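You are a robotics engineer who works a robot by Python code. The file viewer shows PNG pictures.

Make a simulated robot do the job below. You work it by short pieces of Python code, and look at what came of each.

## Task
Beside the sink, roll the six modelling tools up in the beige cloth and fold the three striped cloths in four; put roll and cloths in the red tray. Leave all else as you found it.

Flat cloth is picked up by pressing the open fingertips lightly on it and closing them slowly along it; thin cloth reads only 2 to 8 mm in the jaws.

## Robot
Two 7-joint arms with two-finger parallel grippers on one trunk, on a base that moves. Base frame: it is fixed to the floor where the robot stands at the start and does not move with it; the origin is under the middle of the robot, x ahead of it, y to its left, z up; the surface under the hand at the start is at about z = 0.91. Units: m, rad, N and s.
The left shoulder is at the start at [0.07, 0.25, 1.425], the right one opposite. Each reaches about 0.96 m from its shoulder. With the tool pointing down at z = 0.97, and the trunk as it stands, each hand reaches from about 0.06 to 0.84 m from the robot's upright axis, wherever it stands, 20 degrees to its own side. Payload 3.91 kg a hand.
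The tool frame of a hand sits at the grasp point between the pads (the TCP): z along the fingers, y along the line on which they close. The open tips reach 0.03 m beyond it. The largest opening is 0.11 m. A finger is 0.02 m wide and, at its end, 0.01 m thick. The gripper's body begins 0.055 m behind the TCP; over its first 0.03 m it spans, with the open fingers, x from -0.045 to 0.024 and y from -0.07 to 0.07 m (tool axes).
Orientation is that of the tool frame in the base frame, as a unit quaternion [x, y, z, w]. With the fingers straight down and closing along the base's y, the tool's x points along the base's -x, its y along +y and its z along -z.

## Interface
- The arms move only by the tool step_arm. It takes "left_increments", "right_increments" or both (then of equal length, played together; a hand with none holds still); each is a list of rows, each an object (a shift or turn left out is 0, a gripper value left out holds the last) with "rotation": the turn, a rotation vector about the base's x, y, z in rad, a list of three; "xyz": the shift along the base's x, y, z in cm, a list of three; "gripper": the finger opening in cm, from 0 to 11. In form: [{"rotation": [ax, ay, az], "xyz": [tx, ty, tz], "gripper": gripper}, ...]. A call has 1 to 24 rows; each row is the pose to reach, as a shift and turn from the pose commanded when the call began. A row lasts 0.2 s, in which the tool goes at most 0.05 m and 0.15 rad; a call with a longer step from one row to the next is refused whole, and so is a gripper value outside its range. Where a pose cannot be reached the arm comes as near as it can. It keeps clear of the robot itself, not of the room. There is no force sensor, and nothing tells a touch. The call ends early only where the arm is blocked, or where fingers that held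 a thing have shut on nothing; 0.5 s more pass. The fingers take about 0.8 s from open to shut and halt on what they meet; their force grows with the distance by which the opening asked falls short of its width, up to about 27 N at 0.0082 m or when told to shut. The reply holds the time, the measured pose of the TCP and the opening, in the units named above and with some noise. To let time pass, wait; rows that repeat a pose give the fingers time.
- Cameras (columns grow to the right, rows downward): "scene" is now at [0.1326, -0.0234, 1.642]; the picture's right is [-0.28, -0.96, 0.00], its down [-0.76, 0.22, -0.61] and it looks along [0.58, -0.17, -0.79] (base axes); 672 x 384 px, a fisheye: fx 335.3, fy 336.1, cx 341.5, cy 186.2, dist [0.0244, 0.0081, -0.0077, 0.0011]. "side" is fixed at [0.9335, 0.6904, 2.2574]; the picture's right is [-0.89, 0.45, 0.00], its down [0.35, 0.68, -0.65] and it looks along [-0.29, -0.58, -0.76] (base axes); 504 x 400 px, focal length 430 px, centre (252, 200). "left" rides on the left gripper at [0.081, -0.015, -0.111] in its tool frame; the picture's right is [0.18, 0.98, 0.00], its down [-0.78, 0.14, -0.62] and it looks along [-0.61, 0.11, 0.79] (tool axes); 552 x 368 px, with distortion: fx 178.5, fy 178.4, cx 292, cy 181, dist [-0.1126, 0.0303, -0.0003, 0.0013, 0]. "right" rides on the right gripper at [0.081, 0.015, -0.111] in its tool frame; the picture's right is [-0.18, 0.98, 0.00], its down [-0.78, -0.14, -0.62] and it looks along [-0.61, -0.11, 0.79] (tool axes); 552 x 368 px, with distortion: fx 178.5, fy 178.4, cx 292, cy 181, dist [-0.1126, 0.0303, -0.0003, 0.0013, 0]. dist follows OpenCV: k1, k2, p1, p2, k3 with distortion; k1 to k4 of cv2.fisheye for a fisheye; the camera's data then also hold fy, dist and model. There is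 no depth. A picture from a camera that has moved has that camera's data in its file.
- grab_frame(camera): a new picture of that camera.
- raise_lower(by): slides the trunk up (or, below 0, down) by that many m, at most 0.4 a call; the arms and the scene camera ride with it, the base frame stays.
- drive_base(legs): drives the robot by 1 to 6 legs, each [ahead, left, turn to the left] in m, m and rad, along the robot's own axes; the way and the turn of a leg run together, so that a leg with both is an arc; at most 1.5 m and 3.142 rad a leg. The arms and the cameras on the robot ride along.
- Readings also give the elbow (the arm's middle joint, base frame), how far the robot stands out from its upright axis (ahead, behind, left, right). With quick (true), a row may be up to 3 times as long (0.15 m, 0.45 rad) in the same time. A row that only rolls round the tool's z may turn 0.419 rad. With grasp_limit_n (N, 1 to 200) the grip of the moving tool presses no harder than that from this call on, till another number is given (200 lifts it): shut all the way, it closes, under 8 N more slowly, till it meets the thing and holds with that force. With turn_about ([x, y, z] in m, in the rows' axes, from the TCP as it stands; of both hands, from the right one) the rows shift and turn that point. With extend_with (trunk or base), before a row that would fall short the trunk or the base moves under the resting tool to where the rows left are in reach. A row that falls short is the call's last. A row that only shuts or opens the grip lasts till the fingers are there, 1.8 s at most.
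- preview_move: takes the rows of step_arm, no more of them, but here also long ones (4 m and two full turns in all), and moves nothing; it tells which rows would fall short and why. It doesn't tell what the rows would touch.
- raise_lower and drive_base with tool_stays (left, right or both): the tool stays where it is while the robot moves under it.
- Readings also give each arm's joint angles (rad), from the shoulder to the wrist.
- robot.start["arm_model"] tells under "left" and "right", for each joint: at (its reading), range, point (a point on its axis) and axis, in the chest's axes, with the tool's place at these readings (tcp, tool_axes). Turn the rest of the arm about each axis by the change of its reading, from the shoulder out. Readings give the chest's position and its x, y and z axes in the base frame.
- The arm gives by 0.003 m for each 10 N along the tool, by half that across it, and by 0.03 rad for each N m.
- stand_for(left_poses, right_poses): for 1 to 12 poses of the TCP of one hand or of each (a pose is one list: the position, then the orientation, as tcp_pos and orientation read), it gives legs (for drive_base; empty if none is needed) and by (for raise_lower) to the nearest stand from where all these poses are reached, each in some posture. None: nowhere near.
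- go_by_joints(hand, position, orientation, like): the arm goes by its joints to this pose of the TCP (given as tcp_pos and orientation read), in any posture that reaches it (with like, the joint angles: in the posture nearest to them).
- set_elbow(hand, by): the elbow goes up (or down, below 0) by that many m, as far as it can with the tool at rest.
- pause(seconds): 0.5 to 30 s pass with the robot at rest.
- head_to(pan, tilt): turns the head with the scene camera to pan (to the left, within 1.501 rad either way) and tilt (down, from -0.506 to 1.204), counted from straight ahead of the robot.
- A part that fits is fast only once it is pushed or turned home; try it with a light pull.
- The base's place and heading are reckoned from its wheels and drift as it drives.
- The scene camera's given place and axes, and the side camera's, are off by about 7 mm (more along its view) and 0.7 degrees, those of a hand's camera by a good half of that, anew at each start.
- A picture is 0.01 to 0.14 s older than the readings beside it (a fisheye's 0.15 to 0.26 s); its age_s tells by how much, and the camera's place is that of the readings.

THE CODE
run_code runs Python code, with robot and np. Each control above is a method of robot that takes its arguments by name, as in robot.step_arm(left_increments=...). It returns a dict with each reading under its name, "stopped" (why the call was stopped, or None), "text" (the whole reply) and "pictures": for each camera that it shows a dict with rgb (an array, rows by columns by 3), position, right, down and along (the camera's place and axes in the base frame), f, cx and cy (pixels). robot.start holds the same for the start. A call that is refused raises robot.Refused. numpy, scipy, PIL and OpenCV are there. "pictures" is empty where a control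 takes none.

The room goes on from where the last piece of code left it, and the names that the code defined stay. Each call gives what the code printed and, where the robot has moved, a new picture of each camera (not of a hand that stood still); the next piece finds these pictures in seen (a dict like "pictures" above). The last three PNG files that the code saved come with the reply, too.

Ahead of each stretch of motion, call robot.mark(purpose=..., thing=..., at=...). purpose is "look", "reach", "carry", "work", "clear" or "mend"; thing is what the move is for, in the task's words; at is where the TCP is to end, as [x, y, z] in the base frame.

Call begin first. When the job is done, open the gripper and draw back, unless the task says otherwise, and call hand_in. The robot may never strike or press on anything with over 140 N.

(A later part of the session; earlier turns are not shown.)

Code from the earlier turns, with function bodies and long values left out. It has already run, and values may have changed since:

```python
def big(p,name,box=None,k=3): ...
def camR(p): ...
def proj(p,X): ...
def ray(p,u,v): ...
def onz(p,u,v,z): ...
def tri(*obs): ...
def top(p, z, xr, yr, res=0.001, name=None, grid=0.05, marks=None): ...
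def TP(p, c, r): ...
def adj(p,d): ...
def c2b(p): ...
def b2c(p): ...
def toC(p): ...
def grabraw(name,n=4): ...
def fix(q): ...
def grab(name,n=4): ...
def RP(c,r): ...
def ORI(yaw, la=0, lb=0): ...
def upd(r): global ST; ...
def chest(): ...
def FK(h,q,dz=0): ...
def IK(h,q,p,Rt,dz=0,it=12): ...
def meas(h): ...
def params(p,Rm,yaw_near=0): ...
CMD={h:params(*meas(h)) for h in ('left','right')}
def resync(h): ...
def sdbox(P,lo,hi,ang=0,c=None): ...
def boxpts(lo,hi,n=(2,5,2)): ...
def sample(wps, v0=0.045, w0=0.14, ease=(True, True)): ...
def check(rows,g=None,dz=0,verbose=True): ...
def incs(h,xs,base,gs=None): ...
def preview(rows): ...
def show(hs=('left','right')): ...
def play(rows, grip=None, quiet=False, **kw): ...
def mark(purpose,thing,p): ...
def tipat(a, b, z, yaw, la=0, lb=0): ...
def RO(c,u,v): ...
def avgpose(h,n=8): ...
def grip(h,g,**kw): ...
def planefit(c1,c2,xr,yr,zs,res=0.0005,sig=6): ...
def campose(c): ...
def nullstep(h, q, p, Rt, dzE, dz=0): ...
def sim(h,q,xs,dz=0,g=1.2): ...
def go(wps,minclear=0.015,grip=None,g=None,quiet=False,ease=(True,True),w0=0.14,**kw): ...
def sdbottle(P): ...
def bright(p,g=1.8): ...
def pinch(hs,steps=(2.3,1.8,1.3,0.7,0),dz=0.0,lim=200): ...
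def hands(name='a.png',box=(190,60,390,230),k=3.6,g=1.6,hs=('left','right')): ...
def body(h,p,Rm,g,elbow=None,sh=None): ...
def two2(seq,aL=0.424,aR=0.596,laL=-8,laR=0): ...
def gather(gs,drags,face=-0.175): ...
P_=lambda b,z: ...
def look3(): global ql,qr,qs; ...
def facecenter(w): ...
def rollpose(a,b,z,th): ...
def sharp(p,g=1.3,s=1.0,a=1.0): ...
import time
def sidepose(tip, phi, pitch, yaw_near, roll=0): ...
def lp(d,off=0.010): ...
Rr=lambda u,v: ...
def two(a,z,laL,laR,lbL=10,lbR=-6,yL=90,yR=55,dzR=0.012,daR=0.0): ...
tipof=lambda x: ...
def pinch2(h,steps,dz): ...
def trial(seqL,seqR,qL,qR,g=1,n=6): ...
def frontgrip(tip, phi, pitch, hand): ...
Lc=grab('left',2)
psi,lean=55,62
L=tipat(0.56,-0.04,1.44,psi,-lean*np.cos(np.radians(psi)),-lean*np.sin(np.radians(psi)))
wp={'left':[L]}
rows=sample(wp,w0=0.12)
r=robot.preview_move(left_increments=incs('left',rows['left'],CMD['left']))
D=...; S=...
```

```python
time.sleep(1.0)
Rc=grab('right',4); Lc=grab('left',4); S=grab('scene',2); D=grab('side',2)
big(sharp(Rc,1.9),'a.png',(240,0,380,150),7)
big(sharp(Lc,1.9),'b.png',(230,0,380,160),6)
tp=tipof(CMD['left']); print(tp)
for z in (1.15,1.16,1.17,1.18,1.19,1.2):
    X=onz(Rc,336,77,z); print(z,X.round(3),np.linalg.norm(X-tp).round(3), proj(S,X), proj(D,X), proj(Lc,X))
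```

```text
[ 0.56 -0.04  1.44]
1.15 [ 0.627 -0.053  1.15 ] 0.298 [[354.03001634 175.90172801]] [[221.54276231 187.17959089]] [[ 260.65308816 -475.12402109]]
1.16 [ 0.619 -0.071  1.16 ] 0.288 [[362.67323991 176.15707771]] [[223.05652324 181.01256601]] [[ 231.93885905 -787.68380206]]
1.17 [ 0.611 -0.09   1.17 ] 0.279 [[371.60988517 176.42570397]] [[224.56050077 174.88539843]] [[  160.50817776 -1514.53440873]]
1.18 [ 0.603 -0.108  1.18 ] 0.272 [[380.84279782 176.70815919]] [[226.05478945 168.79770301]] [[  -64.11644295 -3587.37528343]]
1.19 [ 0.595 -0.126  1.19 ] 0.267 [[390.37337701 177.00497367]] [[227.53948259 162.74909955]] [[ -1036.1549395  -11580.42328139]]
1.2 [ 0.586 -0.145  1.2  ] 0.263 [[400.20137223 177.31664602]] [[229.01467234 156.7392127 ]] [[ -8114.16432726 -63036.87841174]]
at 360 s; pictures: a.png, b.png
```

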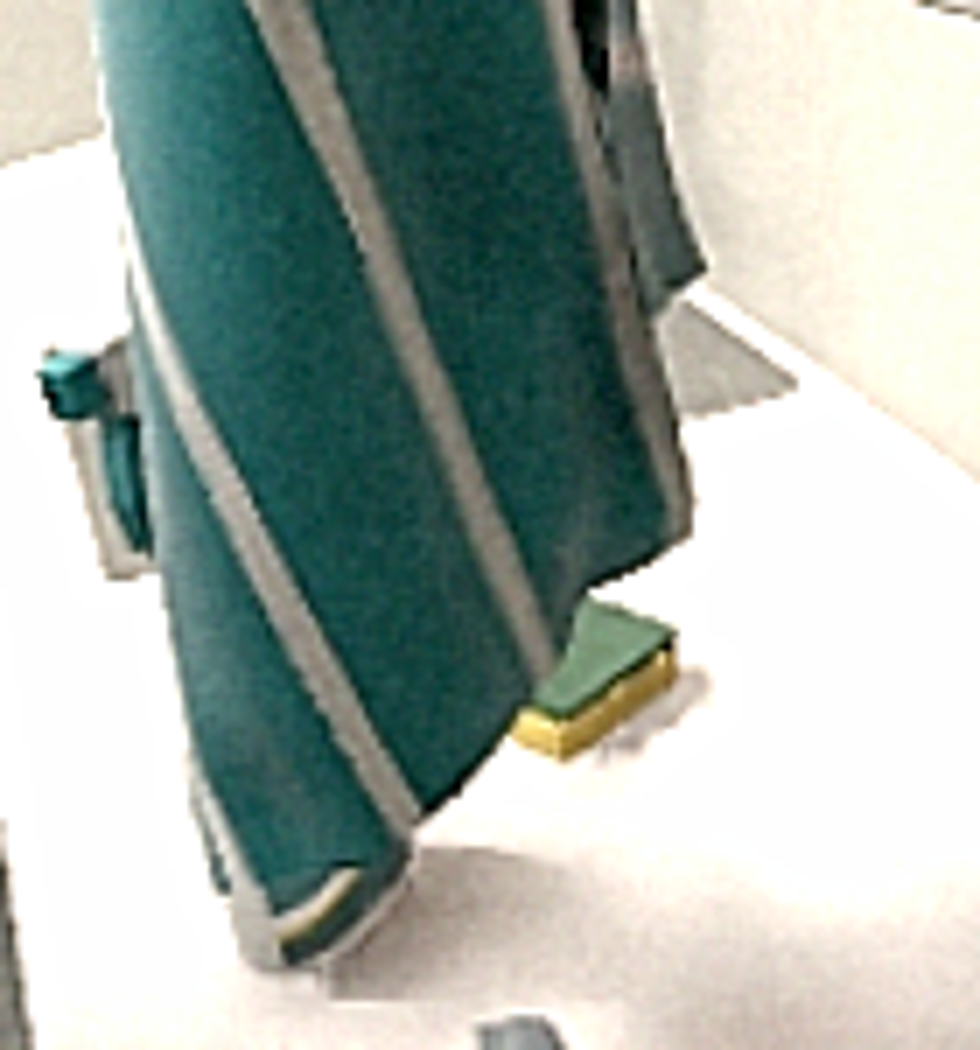

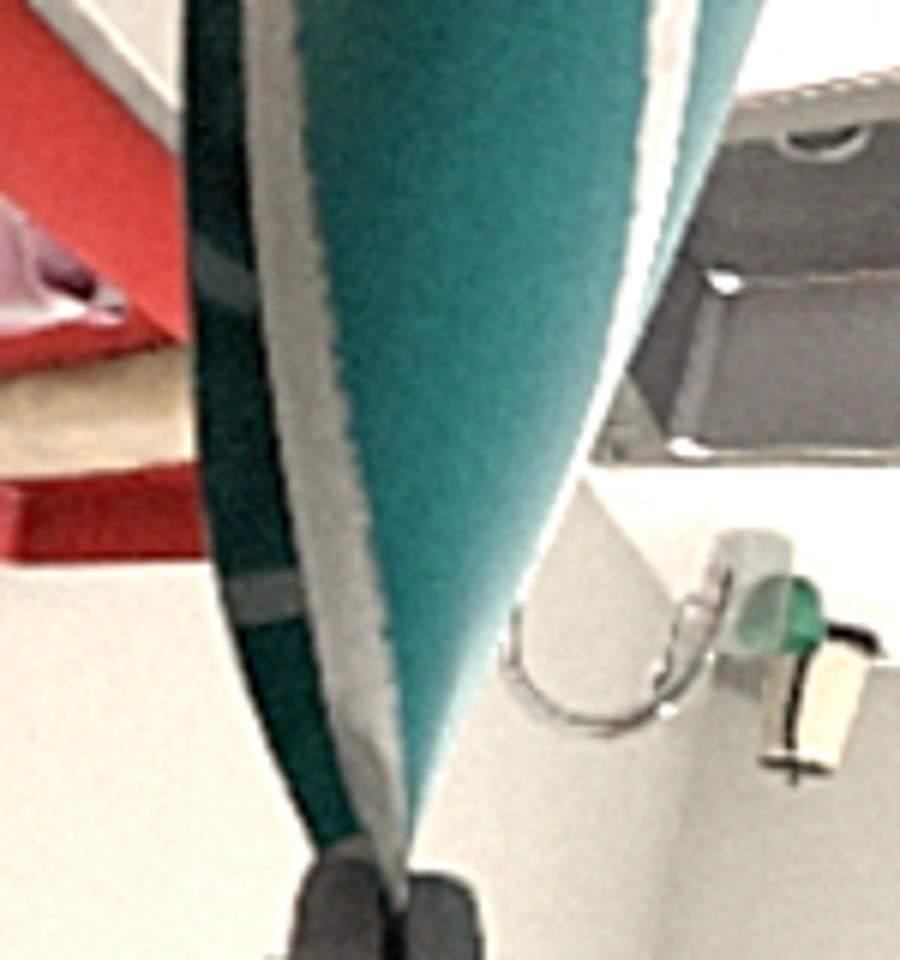

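```python
def leanpose(tip,psi,lean):
    return tipat(*tip,psi,-lean*np.cos(np.radians(psi)),-lean*np.sin(np.radians(psi)))
wl=[leanpose((0.56,-0.04-0.01*f,1.44),55-90*f,62) for f in (0.25,0.5,0.75,1.0)]
wp={'left':wl}
rows=sample(wp,w0=0.12); check(rows); r=robot.preview_move(left_increments=incs('left',rows['left'],CMD['left'])); print(r['text'])
if 'every row' in r['text']:
    mark('work','teal striped cloth',wl[-1])
    go(wp,w0=0.12)
    time.sleep(2.0)
    S=grab('scene',2); D=grab('side',2); Rc=grab('right',3)
    big(sharp(S),'a.png',(280,40,480,270),5)
    big(sharp(D),'b.png',(190,80,310,220),7)
    big(sharp(Rc,1.9),'c.png',(210,0,370,180),6)
```

```text
left rows 15 ik err 0.0000 lim 0.17 q [ 2.27  0.46 -2.13  2.33 -2.58  0.84 -1.26] elbow [0.385 0.382 1.729]
{}
every row is in reach
left rows 15 ik err 0.0000 lim 0.17 q [ 2.27  0.46 -2.13  2.33 -2.58  0.84 -1.26] elbow [0.385 0.382 1.729]
{}
left at [ 0.5374 -0.0338  1.4551] [-34.7 -50.7  35.3] err mm [-0.9  1.   1. ] w 0.0019 elbow [0.382 0.382 1.736] q [ 2.29  0.45 -2.14  2.34 -2.58  0.84 -1.24]
t 363.3 chest z 1.5007
at 365 s; pictures: scene, left, side, a.png, b.png, c.png
```

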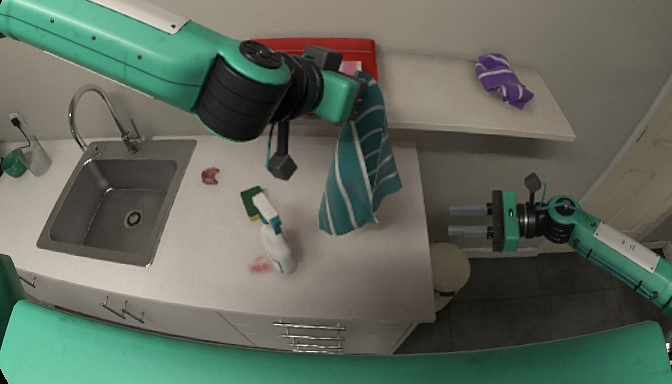

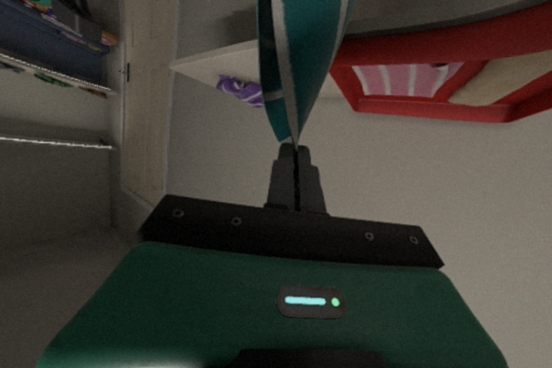

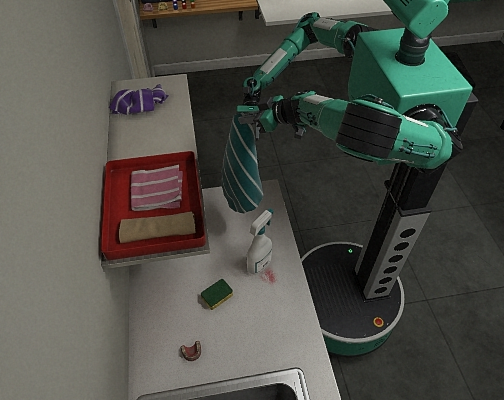

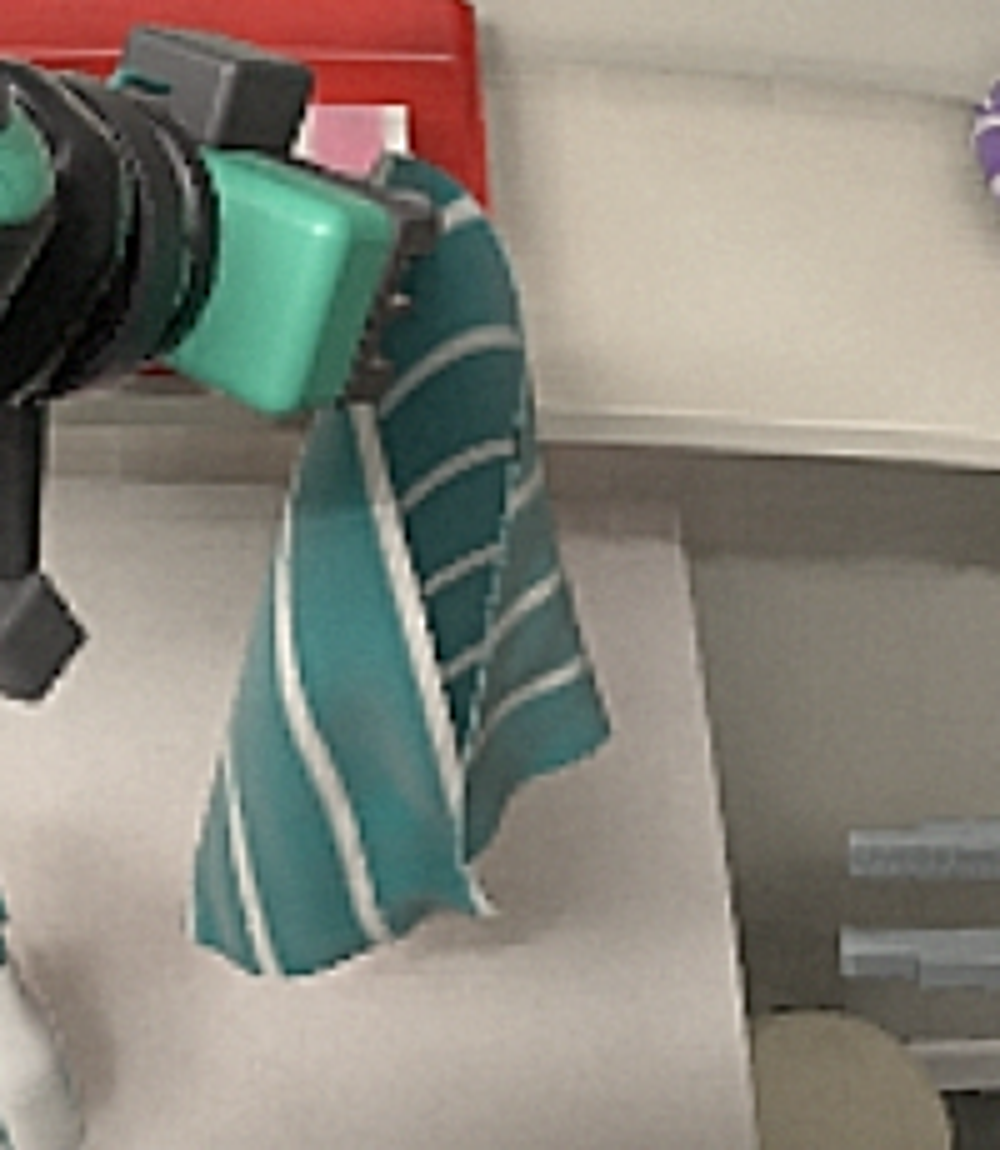

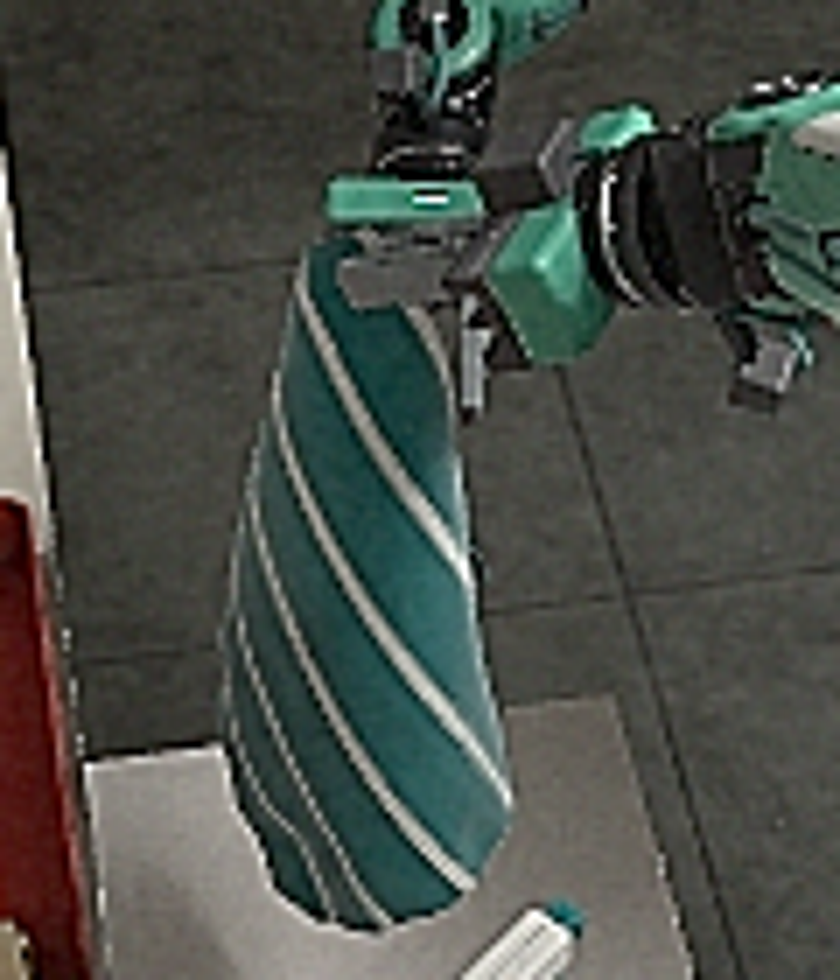

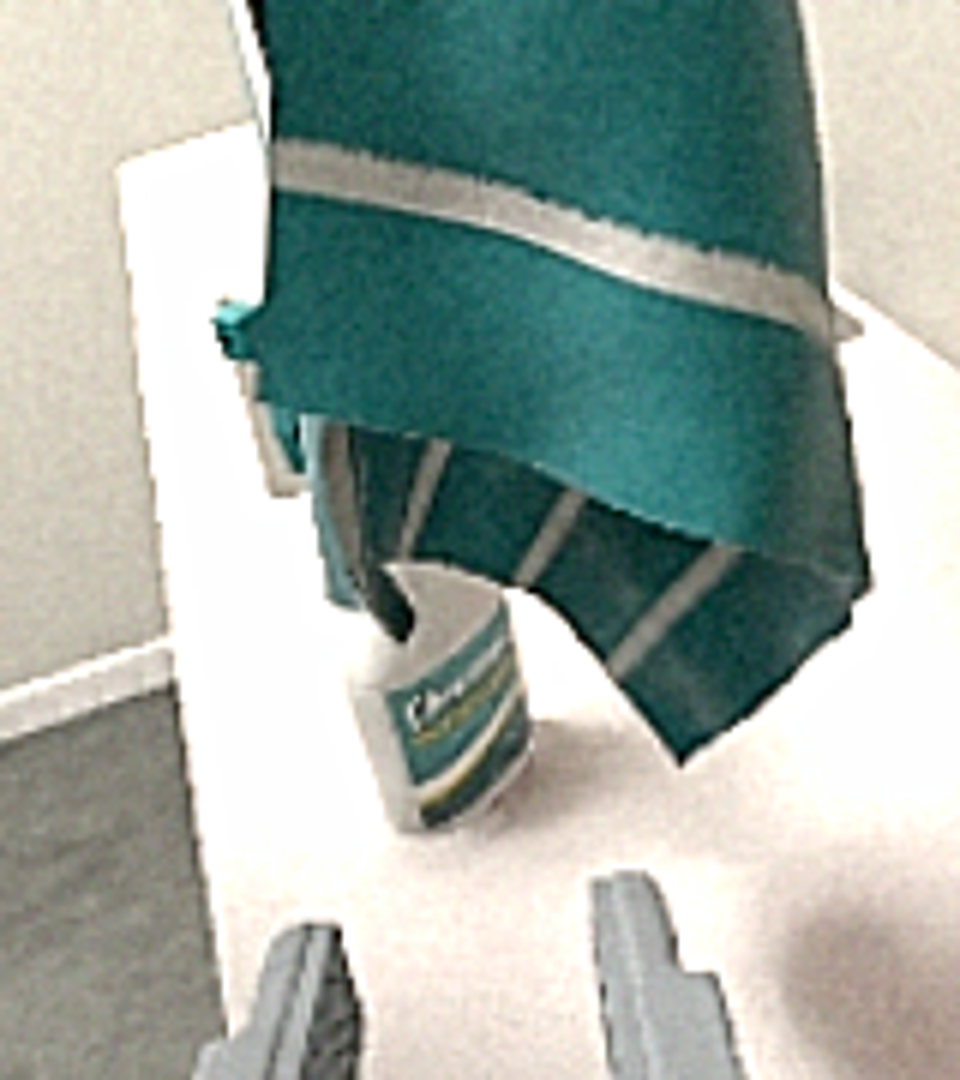

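```python
time.sleep(1.5)
S=grab('scene',3); Rc=grab('right',3)
big(sharp(S),'a.png',(335,170,415,245),12)
big(sharp(Rc,1.9),'c.png',(235,30,315,130),10)
print(tri((S,378.6,222.4),(Rc,276.7,106.7)), tri((S,373,212.4),(Rc,253.3,66.7)))
R_=ORI(*CMD['right'][3:]); t=tipof(CMD['right'])
for s in (-1,1):
    X=t+s*R_[:,1]*0.023; print(X.round(3),proj(S,X),proj(Rc,X))
```

```text
(array([ 0.5094, -0.1006,  1.1562]), [0.0026, 0.0026]) (array([ 0.4947, -0.0843,  1.2141]), [0.0025, 0.0025])
[ 0.483 -0.23   1.185] [[447.14528163 226.46833231]] [[268.35870053 163.48482567]]
[ 0.527 -0.24   1.185] [[448.45533186 207.04033258]] [[317.63570337 155.68700507]]
at 365 s; pictures: a.png, c.png
```

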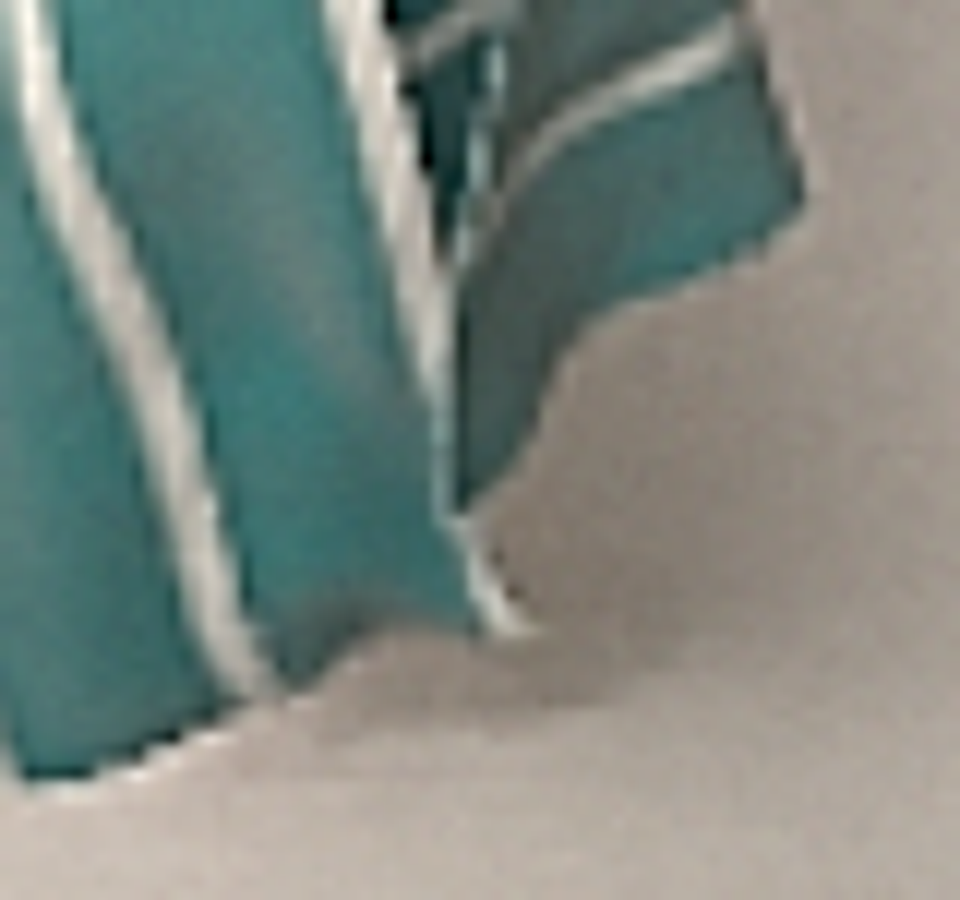

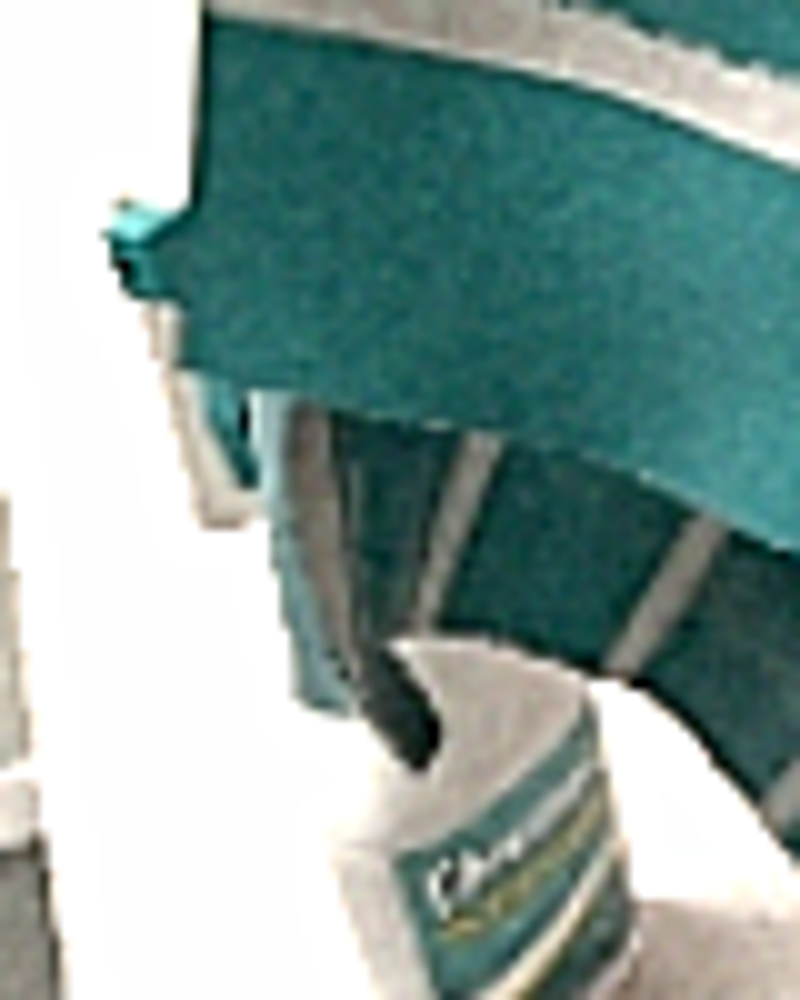

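```python
Rm,xm=meas('right')[1],meas('right')[0]
tm=xm+0.03*Rm[:,2]
for s in (-1,1):
    X=tm+s*Rm[:,1]*0.023+0.009*Rm[:,0]; print(X.round(3),proj(S,X),proj(Rc,X))
o=np.array([1.2,4.5])
def T2(s,r): return tri((S,s[0]-o[0],s[1]-o[1]),(Rc,r[0],r[1]))
print('C4',T2((380,222.7),(276.5,107)))
print('C2',T2((373,212.6),(253,66.7)))
print('stripe1 end',T2((356.3,227.9),(269,101.5)))
print('stripe2 end',T2((335,234.5),(277.5,93)))
for z in (1.14,1.15,1.16): print(z,onz(S,356.3-1.2,227.9-4.5,z).round(3),proj(Rc,onz(S,356.3-1.2,227.9-4.5,z)))
```

```text
[ 0.481 -0.228  1.195] [[447.65621137 224.53254272]] [[263.2557275  155.74830619]]
[ 0.526 -0.238  1.194] [[448.99772448 205.01275604]] [[314.52003642 147.71245809]]
C4 (array([ 0.5124, -0.1018,  1.1593]), [0.0017, 0.0017])
C2 (array([ 0.4978, -0.0827,  1.2162]), [0.0016, 0.0016])
stripe1 end (array([ 0.5059, -0.0558,  1.1459]), [0.0027, 0.0027])
stripe2 end (array([ 0.5168, -0.0103,  1.1237]), [0.0103, 0.0103])
1.14 [ 0.513 -0.055  1.14 ] [[274.47469304 101.8925143 ]]
1.15 [ 0.507 -0.055  1.15 ] [[269.5691207   97.73079525]]
1.16 [ 0.5   -0.055  1.16 ] [[264.43088463  93.38825039]]
at 365 s; pictures: none, as the robot has not moved
```

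```python
G=np.array([0.514,-0.076,1.166])
ph,pt=np.radians([85,12]); u=np.array([np.cos(ph)*np.cos(pt),np.sin(ph)*np.cos(pt),-np.sin(pt)])
P=sidepose(G-0.04*u,85,12,-100)
wp={'right':[P],'v':[0.025]}
rows=sample(wp); check(rows)
mark('reach','teal striped cloth',sidepose(G,85,12,-100))
go(wp)
S=grab('scene',3); Rc=grab('right',3)
big(sharp(S),'a.png',(335,170,435,255),10)
big(sharp(Rc,1.9),'c.png',(220,60,360,220),7)
```

```text
right rows 6 ik err 0.0000 lim 0.56 q [ 0.48  0.92 -0.96  1.89 -0.84  0.65 -1.51] elbow [ 0.232 -0.587  1.279]
{}
right rows 6 ik err 0.0000 lim 0.56 q [ 0.48  0.92 -0.96  1.89 -0.84  0.65 -1.51] elbow [ 0.232 -0.587  1.279]
{}
right at [ 0.5055 -0.1455  1.1814] [-95.3  -6.7 -77.7] err mm [-2.6 -1.3  0.8] w 0.0365 elbow [ 0.23  -0.592  1.284] q [ 0.48  0.94 -0.98  1.92 -0.83  0.64 -1.51]
t 366.6 chest z 1.5002
at 367 s; pictures: scene, right, side, a.png, c.png
```

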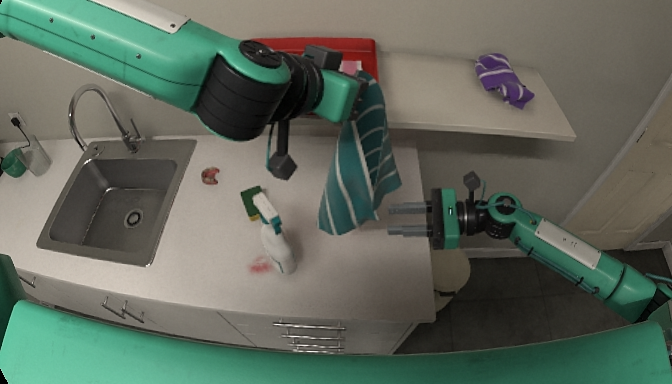

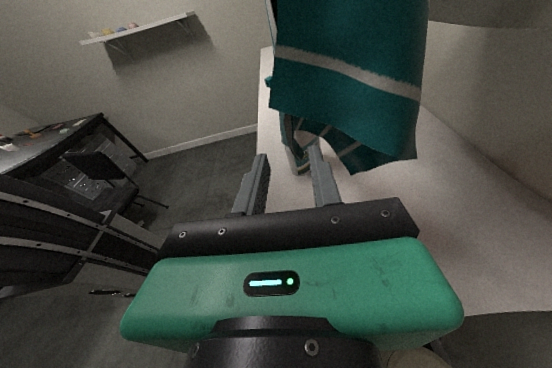

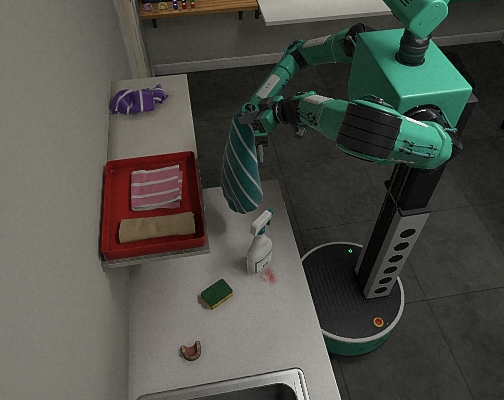

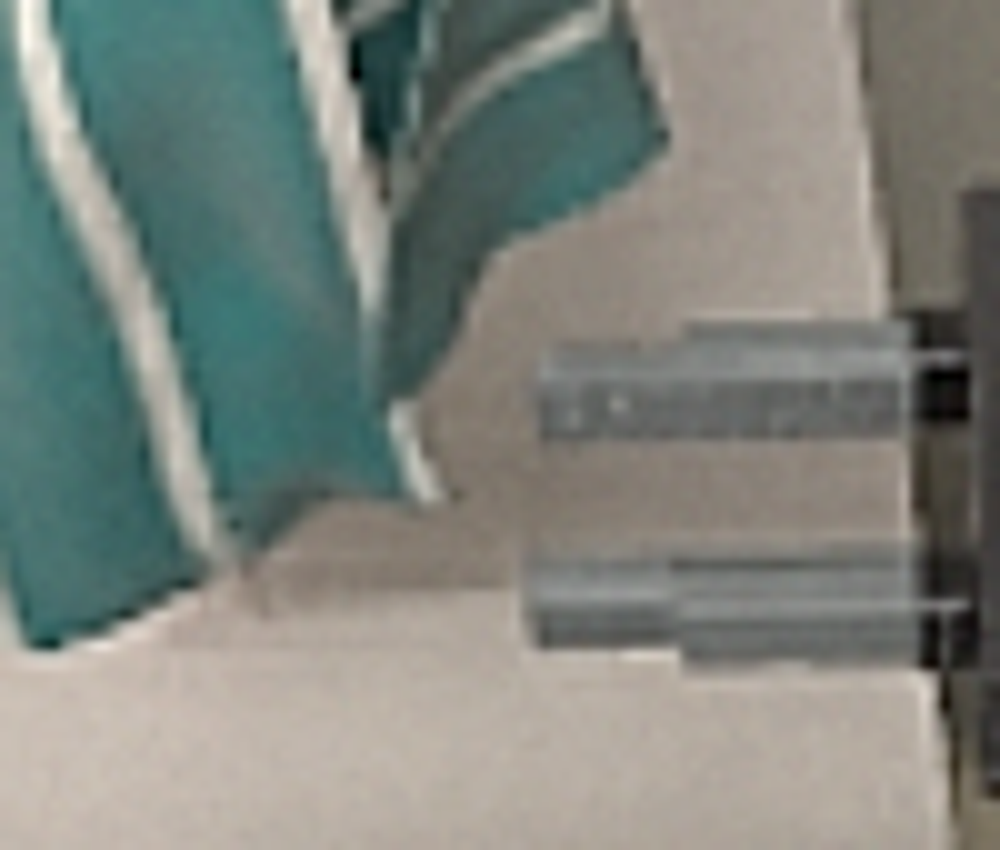

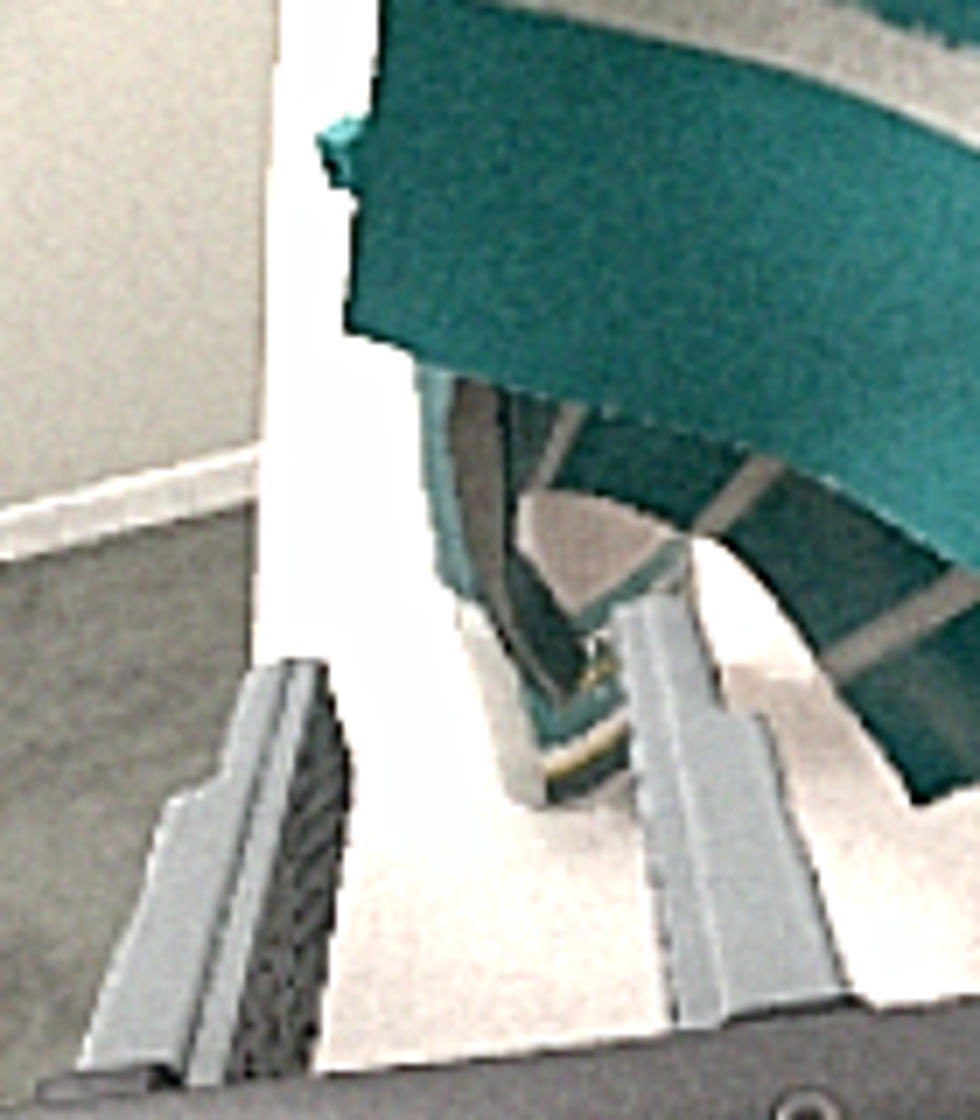

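```python
xm,Rm=meas('right'); tm=xm+0.03*Rm[:,2]
for s in (-1,1):
    X=tm+s*Rm[:,1]*0.023+0.009*Rm[:,0]; print(X.round(3),proj(S,X),proj(Rc,X))
o=np.array([0.3,3.5]); o2=np.array([-1.5,-1.5])
X,e=tri((S,380-o[0],220.2-o[1]),(Rc,300.7-o2[0],160.4-o2[1])); print(X,e,'tool',(Rm.T@(X-tm)).round(4))
time.sleep(1.0)
Rc2=grab('right',2); S2=grab('scene',2)
big(sharp(S2),'a.png',(335,170,435,255),10)
big(sharp(Rc2,1.9),'c.png',(220,60,360,220),7)
```

```text
[ 0.485 -0.112  1.184] [[386.58407474 224.30657754]] [[262.36401049 155.75580585]]
[ 0.531 -0.116  1.184] [[387.56827929 204.2388669 ]] [[313.63246597 147.64024236]]
[ 0.5192 -0.1032  1.1572] [0.0003, 0.0003] tool [-0.0146  0.0101  0.0174]
at 367 s; pictures: a.png, c.png
```

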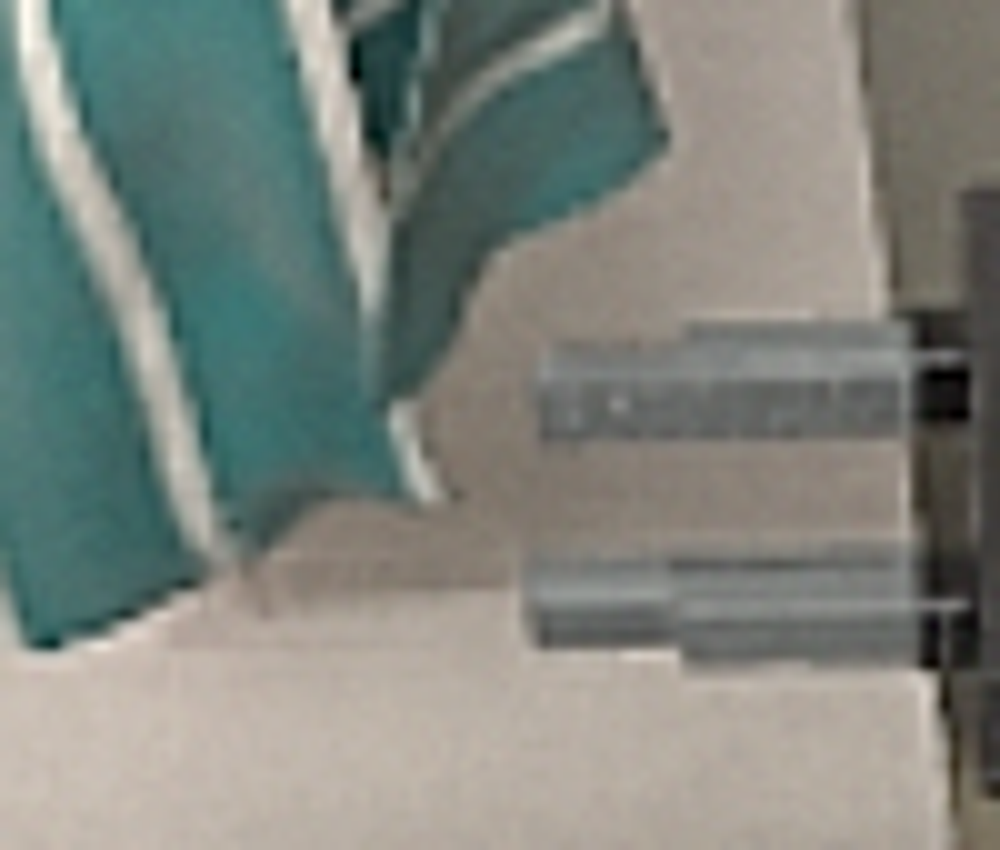

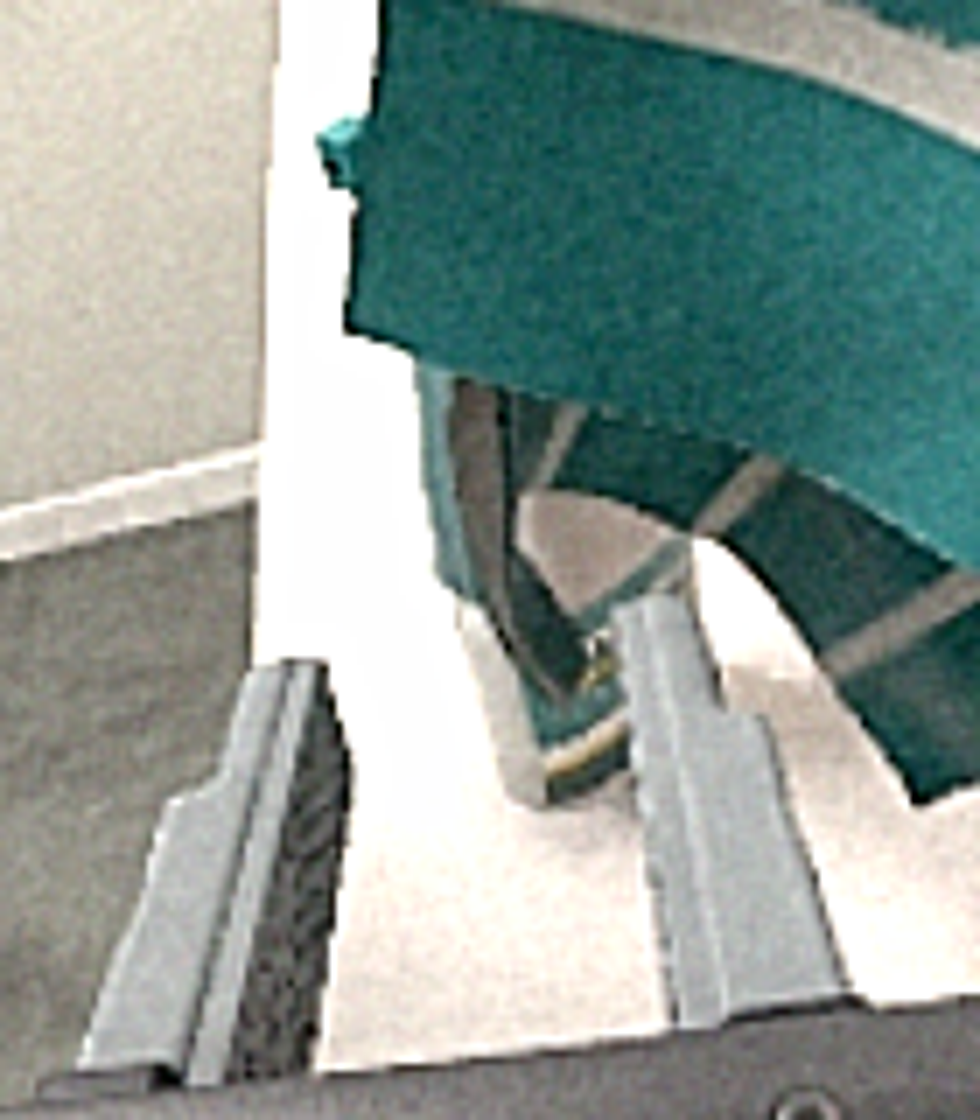

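```python
Rr=ORI(*CMD['right'][3:])
P=CMD['right'].copy(); P[:3]+=Rr@np.array([-0.001,0.006,0.039])
P1=CMD['right'].copy(); P1[:3]+=Rr@np.array([-0.001,0.006,0.015])
go({'right':[P1,P],'v':[0.02,0.02]})
Rc=grab('right',2); big(sharp(Rc,1.9),'b.png',(220,60,360,220),6)
grip('right',0)
S=grab('scene',3); Rc=grab('right',3)
big(sharp(S),'a.png',(335,170,435,255),10)
big(sharp(Rc,1.9),'c.png',(220,60,360,220),6)
```

```text
right rows 4 ik err 0.0001 lim 0.63 q [ 0.54  0.84 -1.04  1.86 -0.9   0.6  -1.46] elbow [ 0.256 -0.565  1.265]
{}
right at [ 0.5149 -0.1079  1.1722] [-95.5  -6.9 -77.7] err mm [-2.4 -0.9  0.7] w 0.0365 elbow [ 0.253 -0.568  1.267] q [ 0.53  0.85 -1.03  1.88 -0.91  0.59 -1.45]
t 367.9 chest z 1.5002
grip [0.0019] None
at 369 s; pictures: scene, right, side, b.png, a.png, c.png
```

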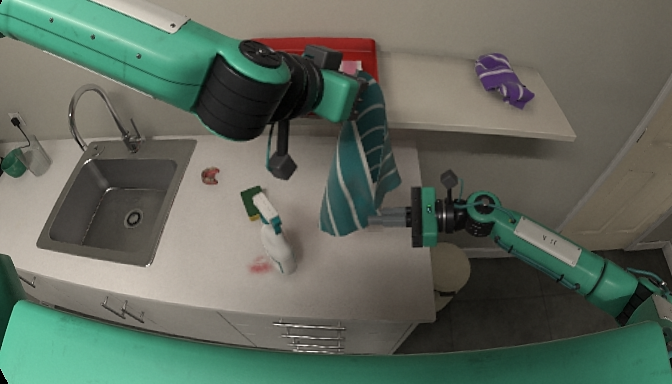

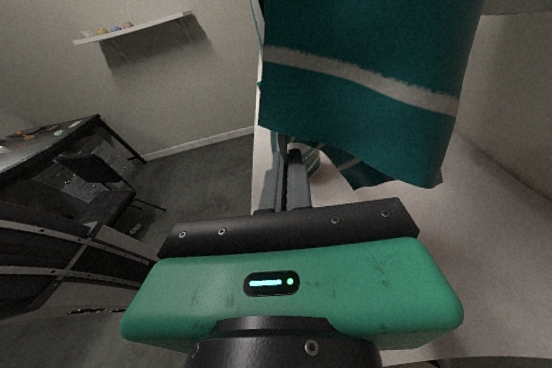

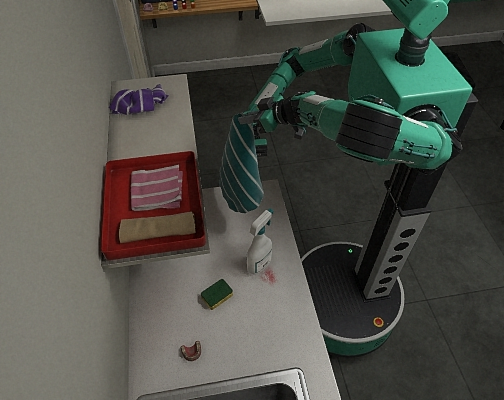

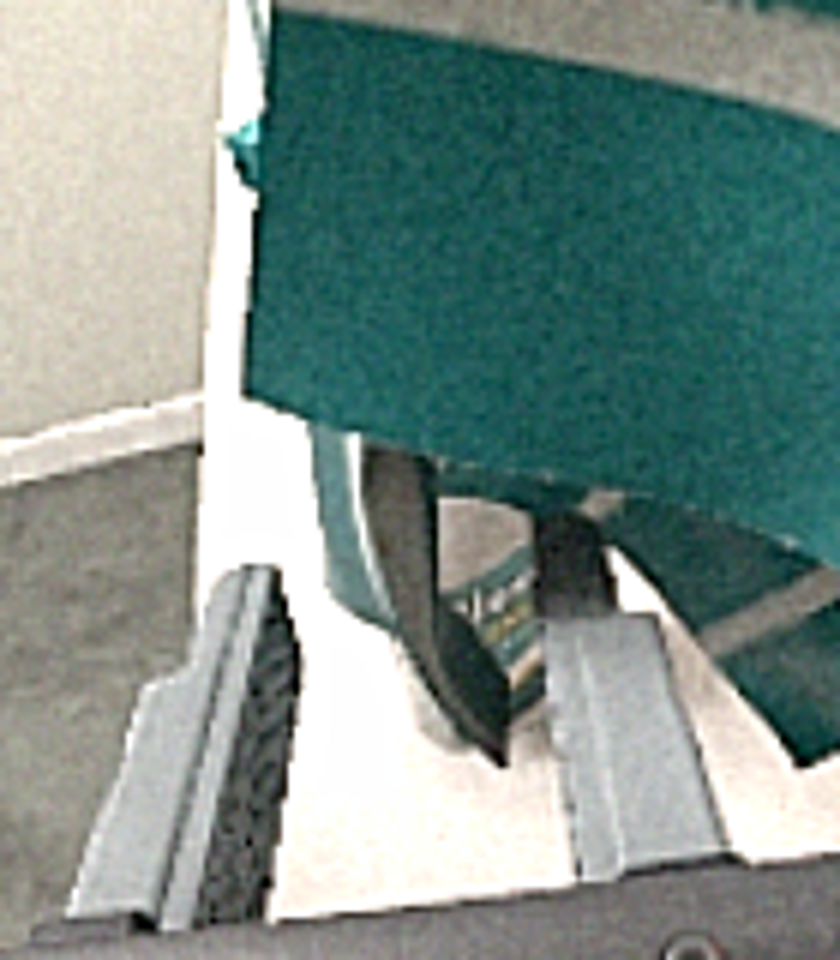

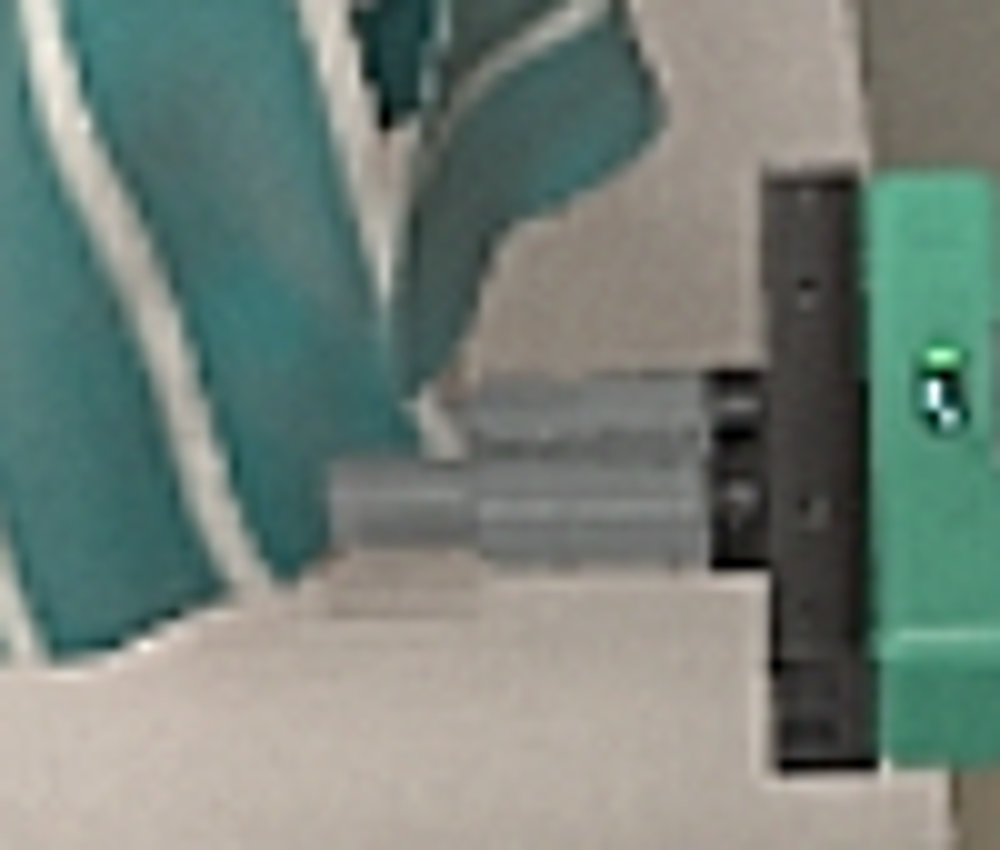

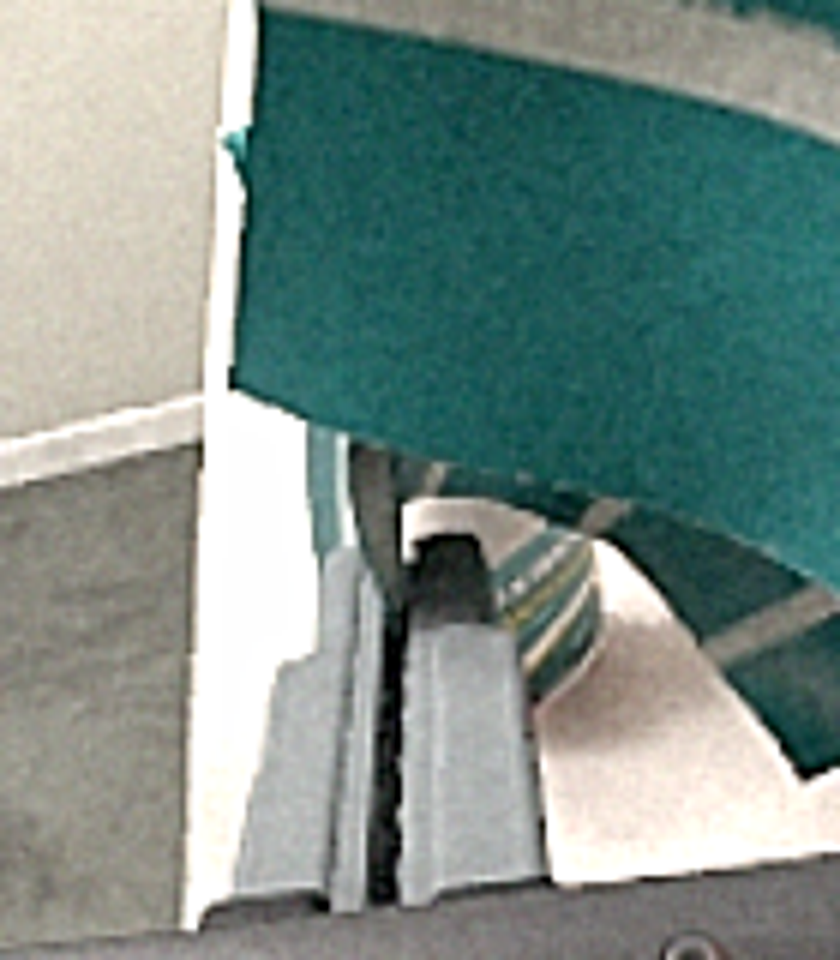

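```python
def wpt(x,d=0.022): return tipof(x)-d*ORI(*x[3:])[:,2]
def atw(w,ang,d=0.022):
    return np.r_[np.array(w)-(0.03-d)*ORI(*ang)[:,2],ang]
wl0,wr0=wpt(CMD['left']),wpt(CMD['right']); print(wl0,wr0,np.linalg.norm(wl0-wr0))
aL0,aR0=CMD['left'][3:].copy(),CMD['right'][3:].copy()
aL1,aR1=np.array([90,0,5.]),np.array([-90,0,-5.])
wl1=np.array([0.44,0.002,1.295])
WL,WR=[],[]
for f,fl,th,da,dist in [(0.2,0.3,22,-0.055,0.272),(0.45,0.58,44,-0.05,0.268),(0.72,0.83,68,-0.025,0.27),(1,1,90,0,0.277)]:
    wl=wl0+(wl1-wl0)*np.array([f,f,f**1.5]); r_=np.sqrt(dist**2-da**2)
    wr=wl+np.array([da,-r_*np.sin(np.radians(th)),-r_*np.cos(np.radians(th))])
    WL.append(atw(wl,aL0+(aL1-aL0)*fl)); WR.append(atw(wr,aR0+(aR1-aR0)*f)); print(wl.round(3),wr.round(3))
wp={'left':WL,'right':WR,'v':[0.03]*4}
rows=sample(wp,w0=0.13); check(rows); 
print(np.round([np.linalg.norm(wpt(l)-wpt(r)) for l,r in zip(rows['left'],rows['right'])],3))
r=robot.preview_move(**{h+'_increments':incs(h,rows[h],CMD[h]) for h in ('left','right')}); print(r['text'])
```

```text
[ 0.5440881  -0.03885837  1.45032837] [ 0.51799827 -0.09914184  1.16980382] 0.288112480271827
[ 0.523 -0.031  1.436] [ 0.468 -0.13   1.189]
[ 0.497 -0.02   1.403] [ 0.447 -0.203  1.214]
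[ 0.469 -0.009  1.355] [ 0.444 -0.259  1.255]
[0.44  0.002 1.295] [ 0.44  -0.275  1.295]
left rows 20 ik err 0.0000 lim 0.19 q [ 2.13  0.31 -2.16  2.17 -1.3   0.89  0.04] elbow [0.432 0.329 1.696]
right rows 20 ik err 0.0001 lim 0.17 q [ 1.31  1.12 -1.31  2.34 -1.6   1.59 -0.36] elbow [ 0.292 -0.63   1.456]
{}
[0.287 0.285 0.282 0.279 0.276 0.273 0.27  0.268 0.268 0.268 0.268 0.268
 0.268 0.269 0.27  0.27  0.27  0.271 0.274 0.277]
every row is in reach
at 369 s; pictures: scene, side
```

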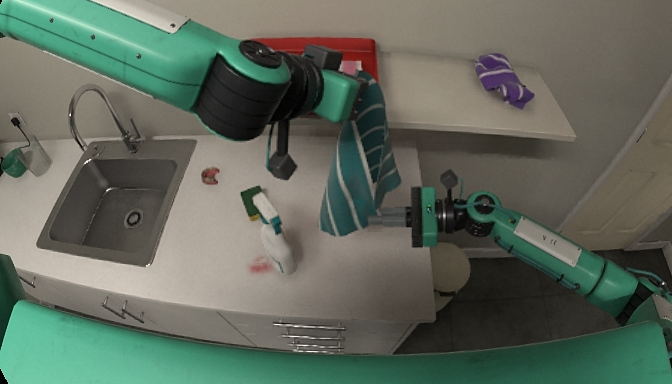

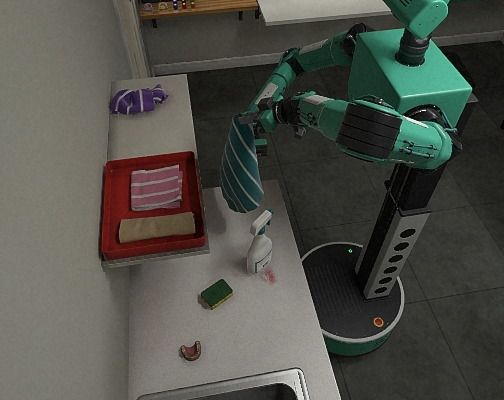

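```python
mark('work','teal striped cloth',WR[-1])
go(wp,w0=0.13)
time.sleep(1.0)
S=grab('scene',3); D=grab('side',3)
big(sharp(S),'a.png',(250,140,540,340),4)
big(sharp(D),'b.png',(190,60,360,260),5)
hands('c.png',box=(190,0,390,230),k=3.6)
```

```text
left rows 20 ik err 0.0000 lim 0.19 q [ 2.13  0.31 -2.16  2.17 -1.3   0.89  0.04] elbow [0.432 0.329 1.696]
right rows 20 ik err 0.0001 lim 0.17 q [ 1.31  1.12 -1.31  2.34 -1.6   1.59 -0.36] elbow [ 0.292 -0.63   1.456]
{}
left at [0.4391 0.0034 1.3043] [90.2  0.   5.3] err mm [-0.9  0.7  1.3] w 0.0019 elbow [0.431 0.334 1.696] q [ 2.13  0.32 -2.15  2.19 -1.31  0.89  0.06]
right at [ 0.4377 -0.2773  1.3041] [-90.2   0.1  -4.8] err mm [-2.3 -1.6  1.1] w 0.0019 elbow [ 0.29  -0.631  1.459] q [ 1.33  1.13 -1.31  2.36 -1.59  1.59 -0.34]
t 373.2 chest z 1.4999
at 376 s; pictures: scene, right, left, side, a.png, b.png, c.png
```

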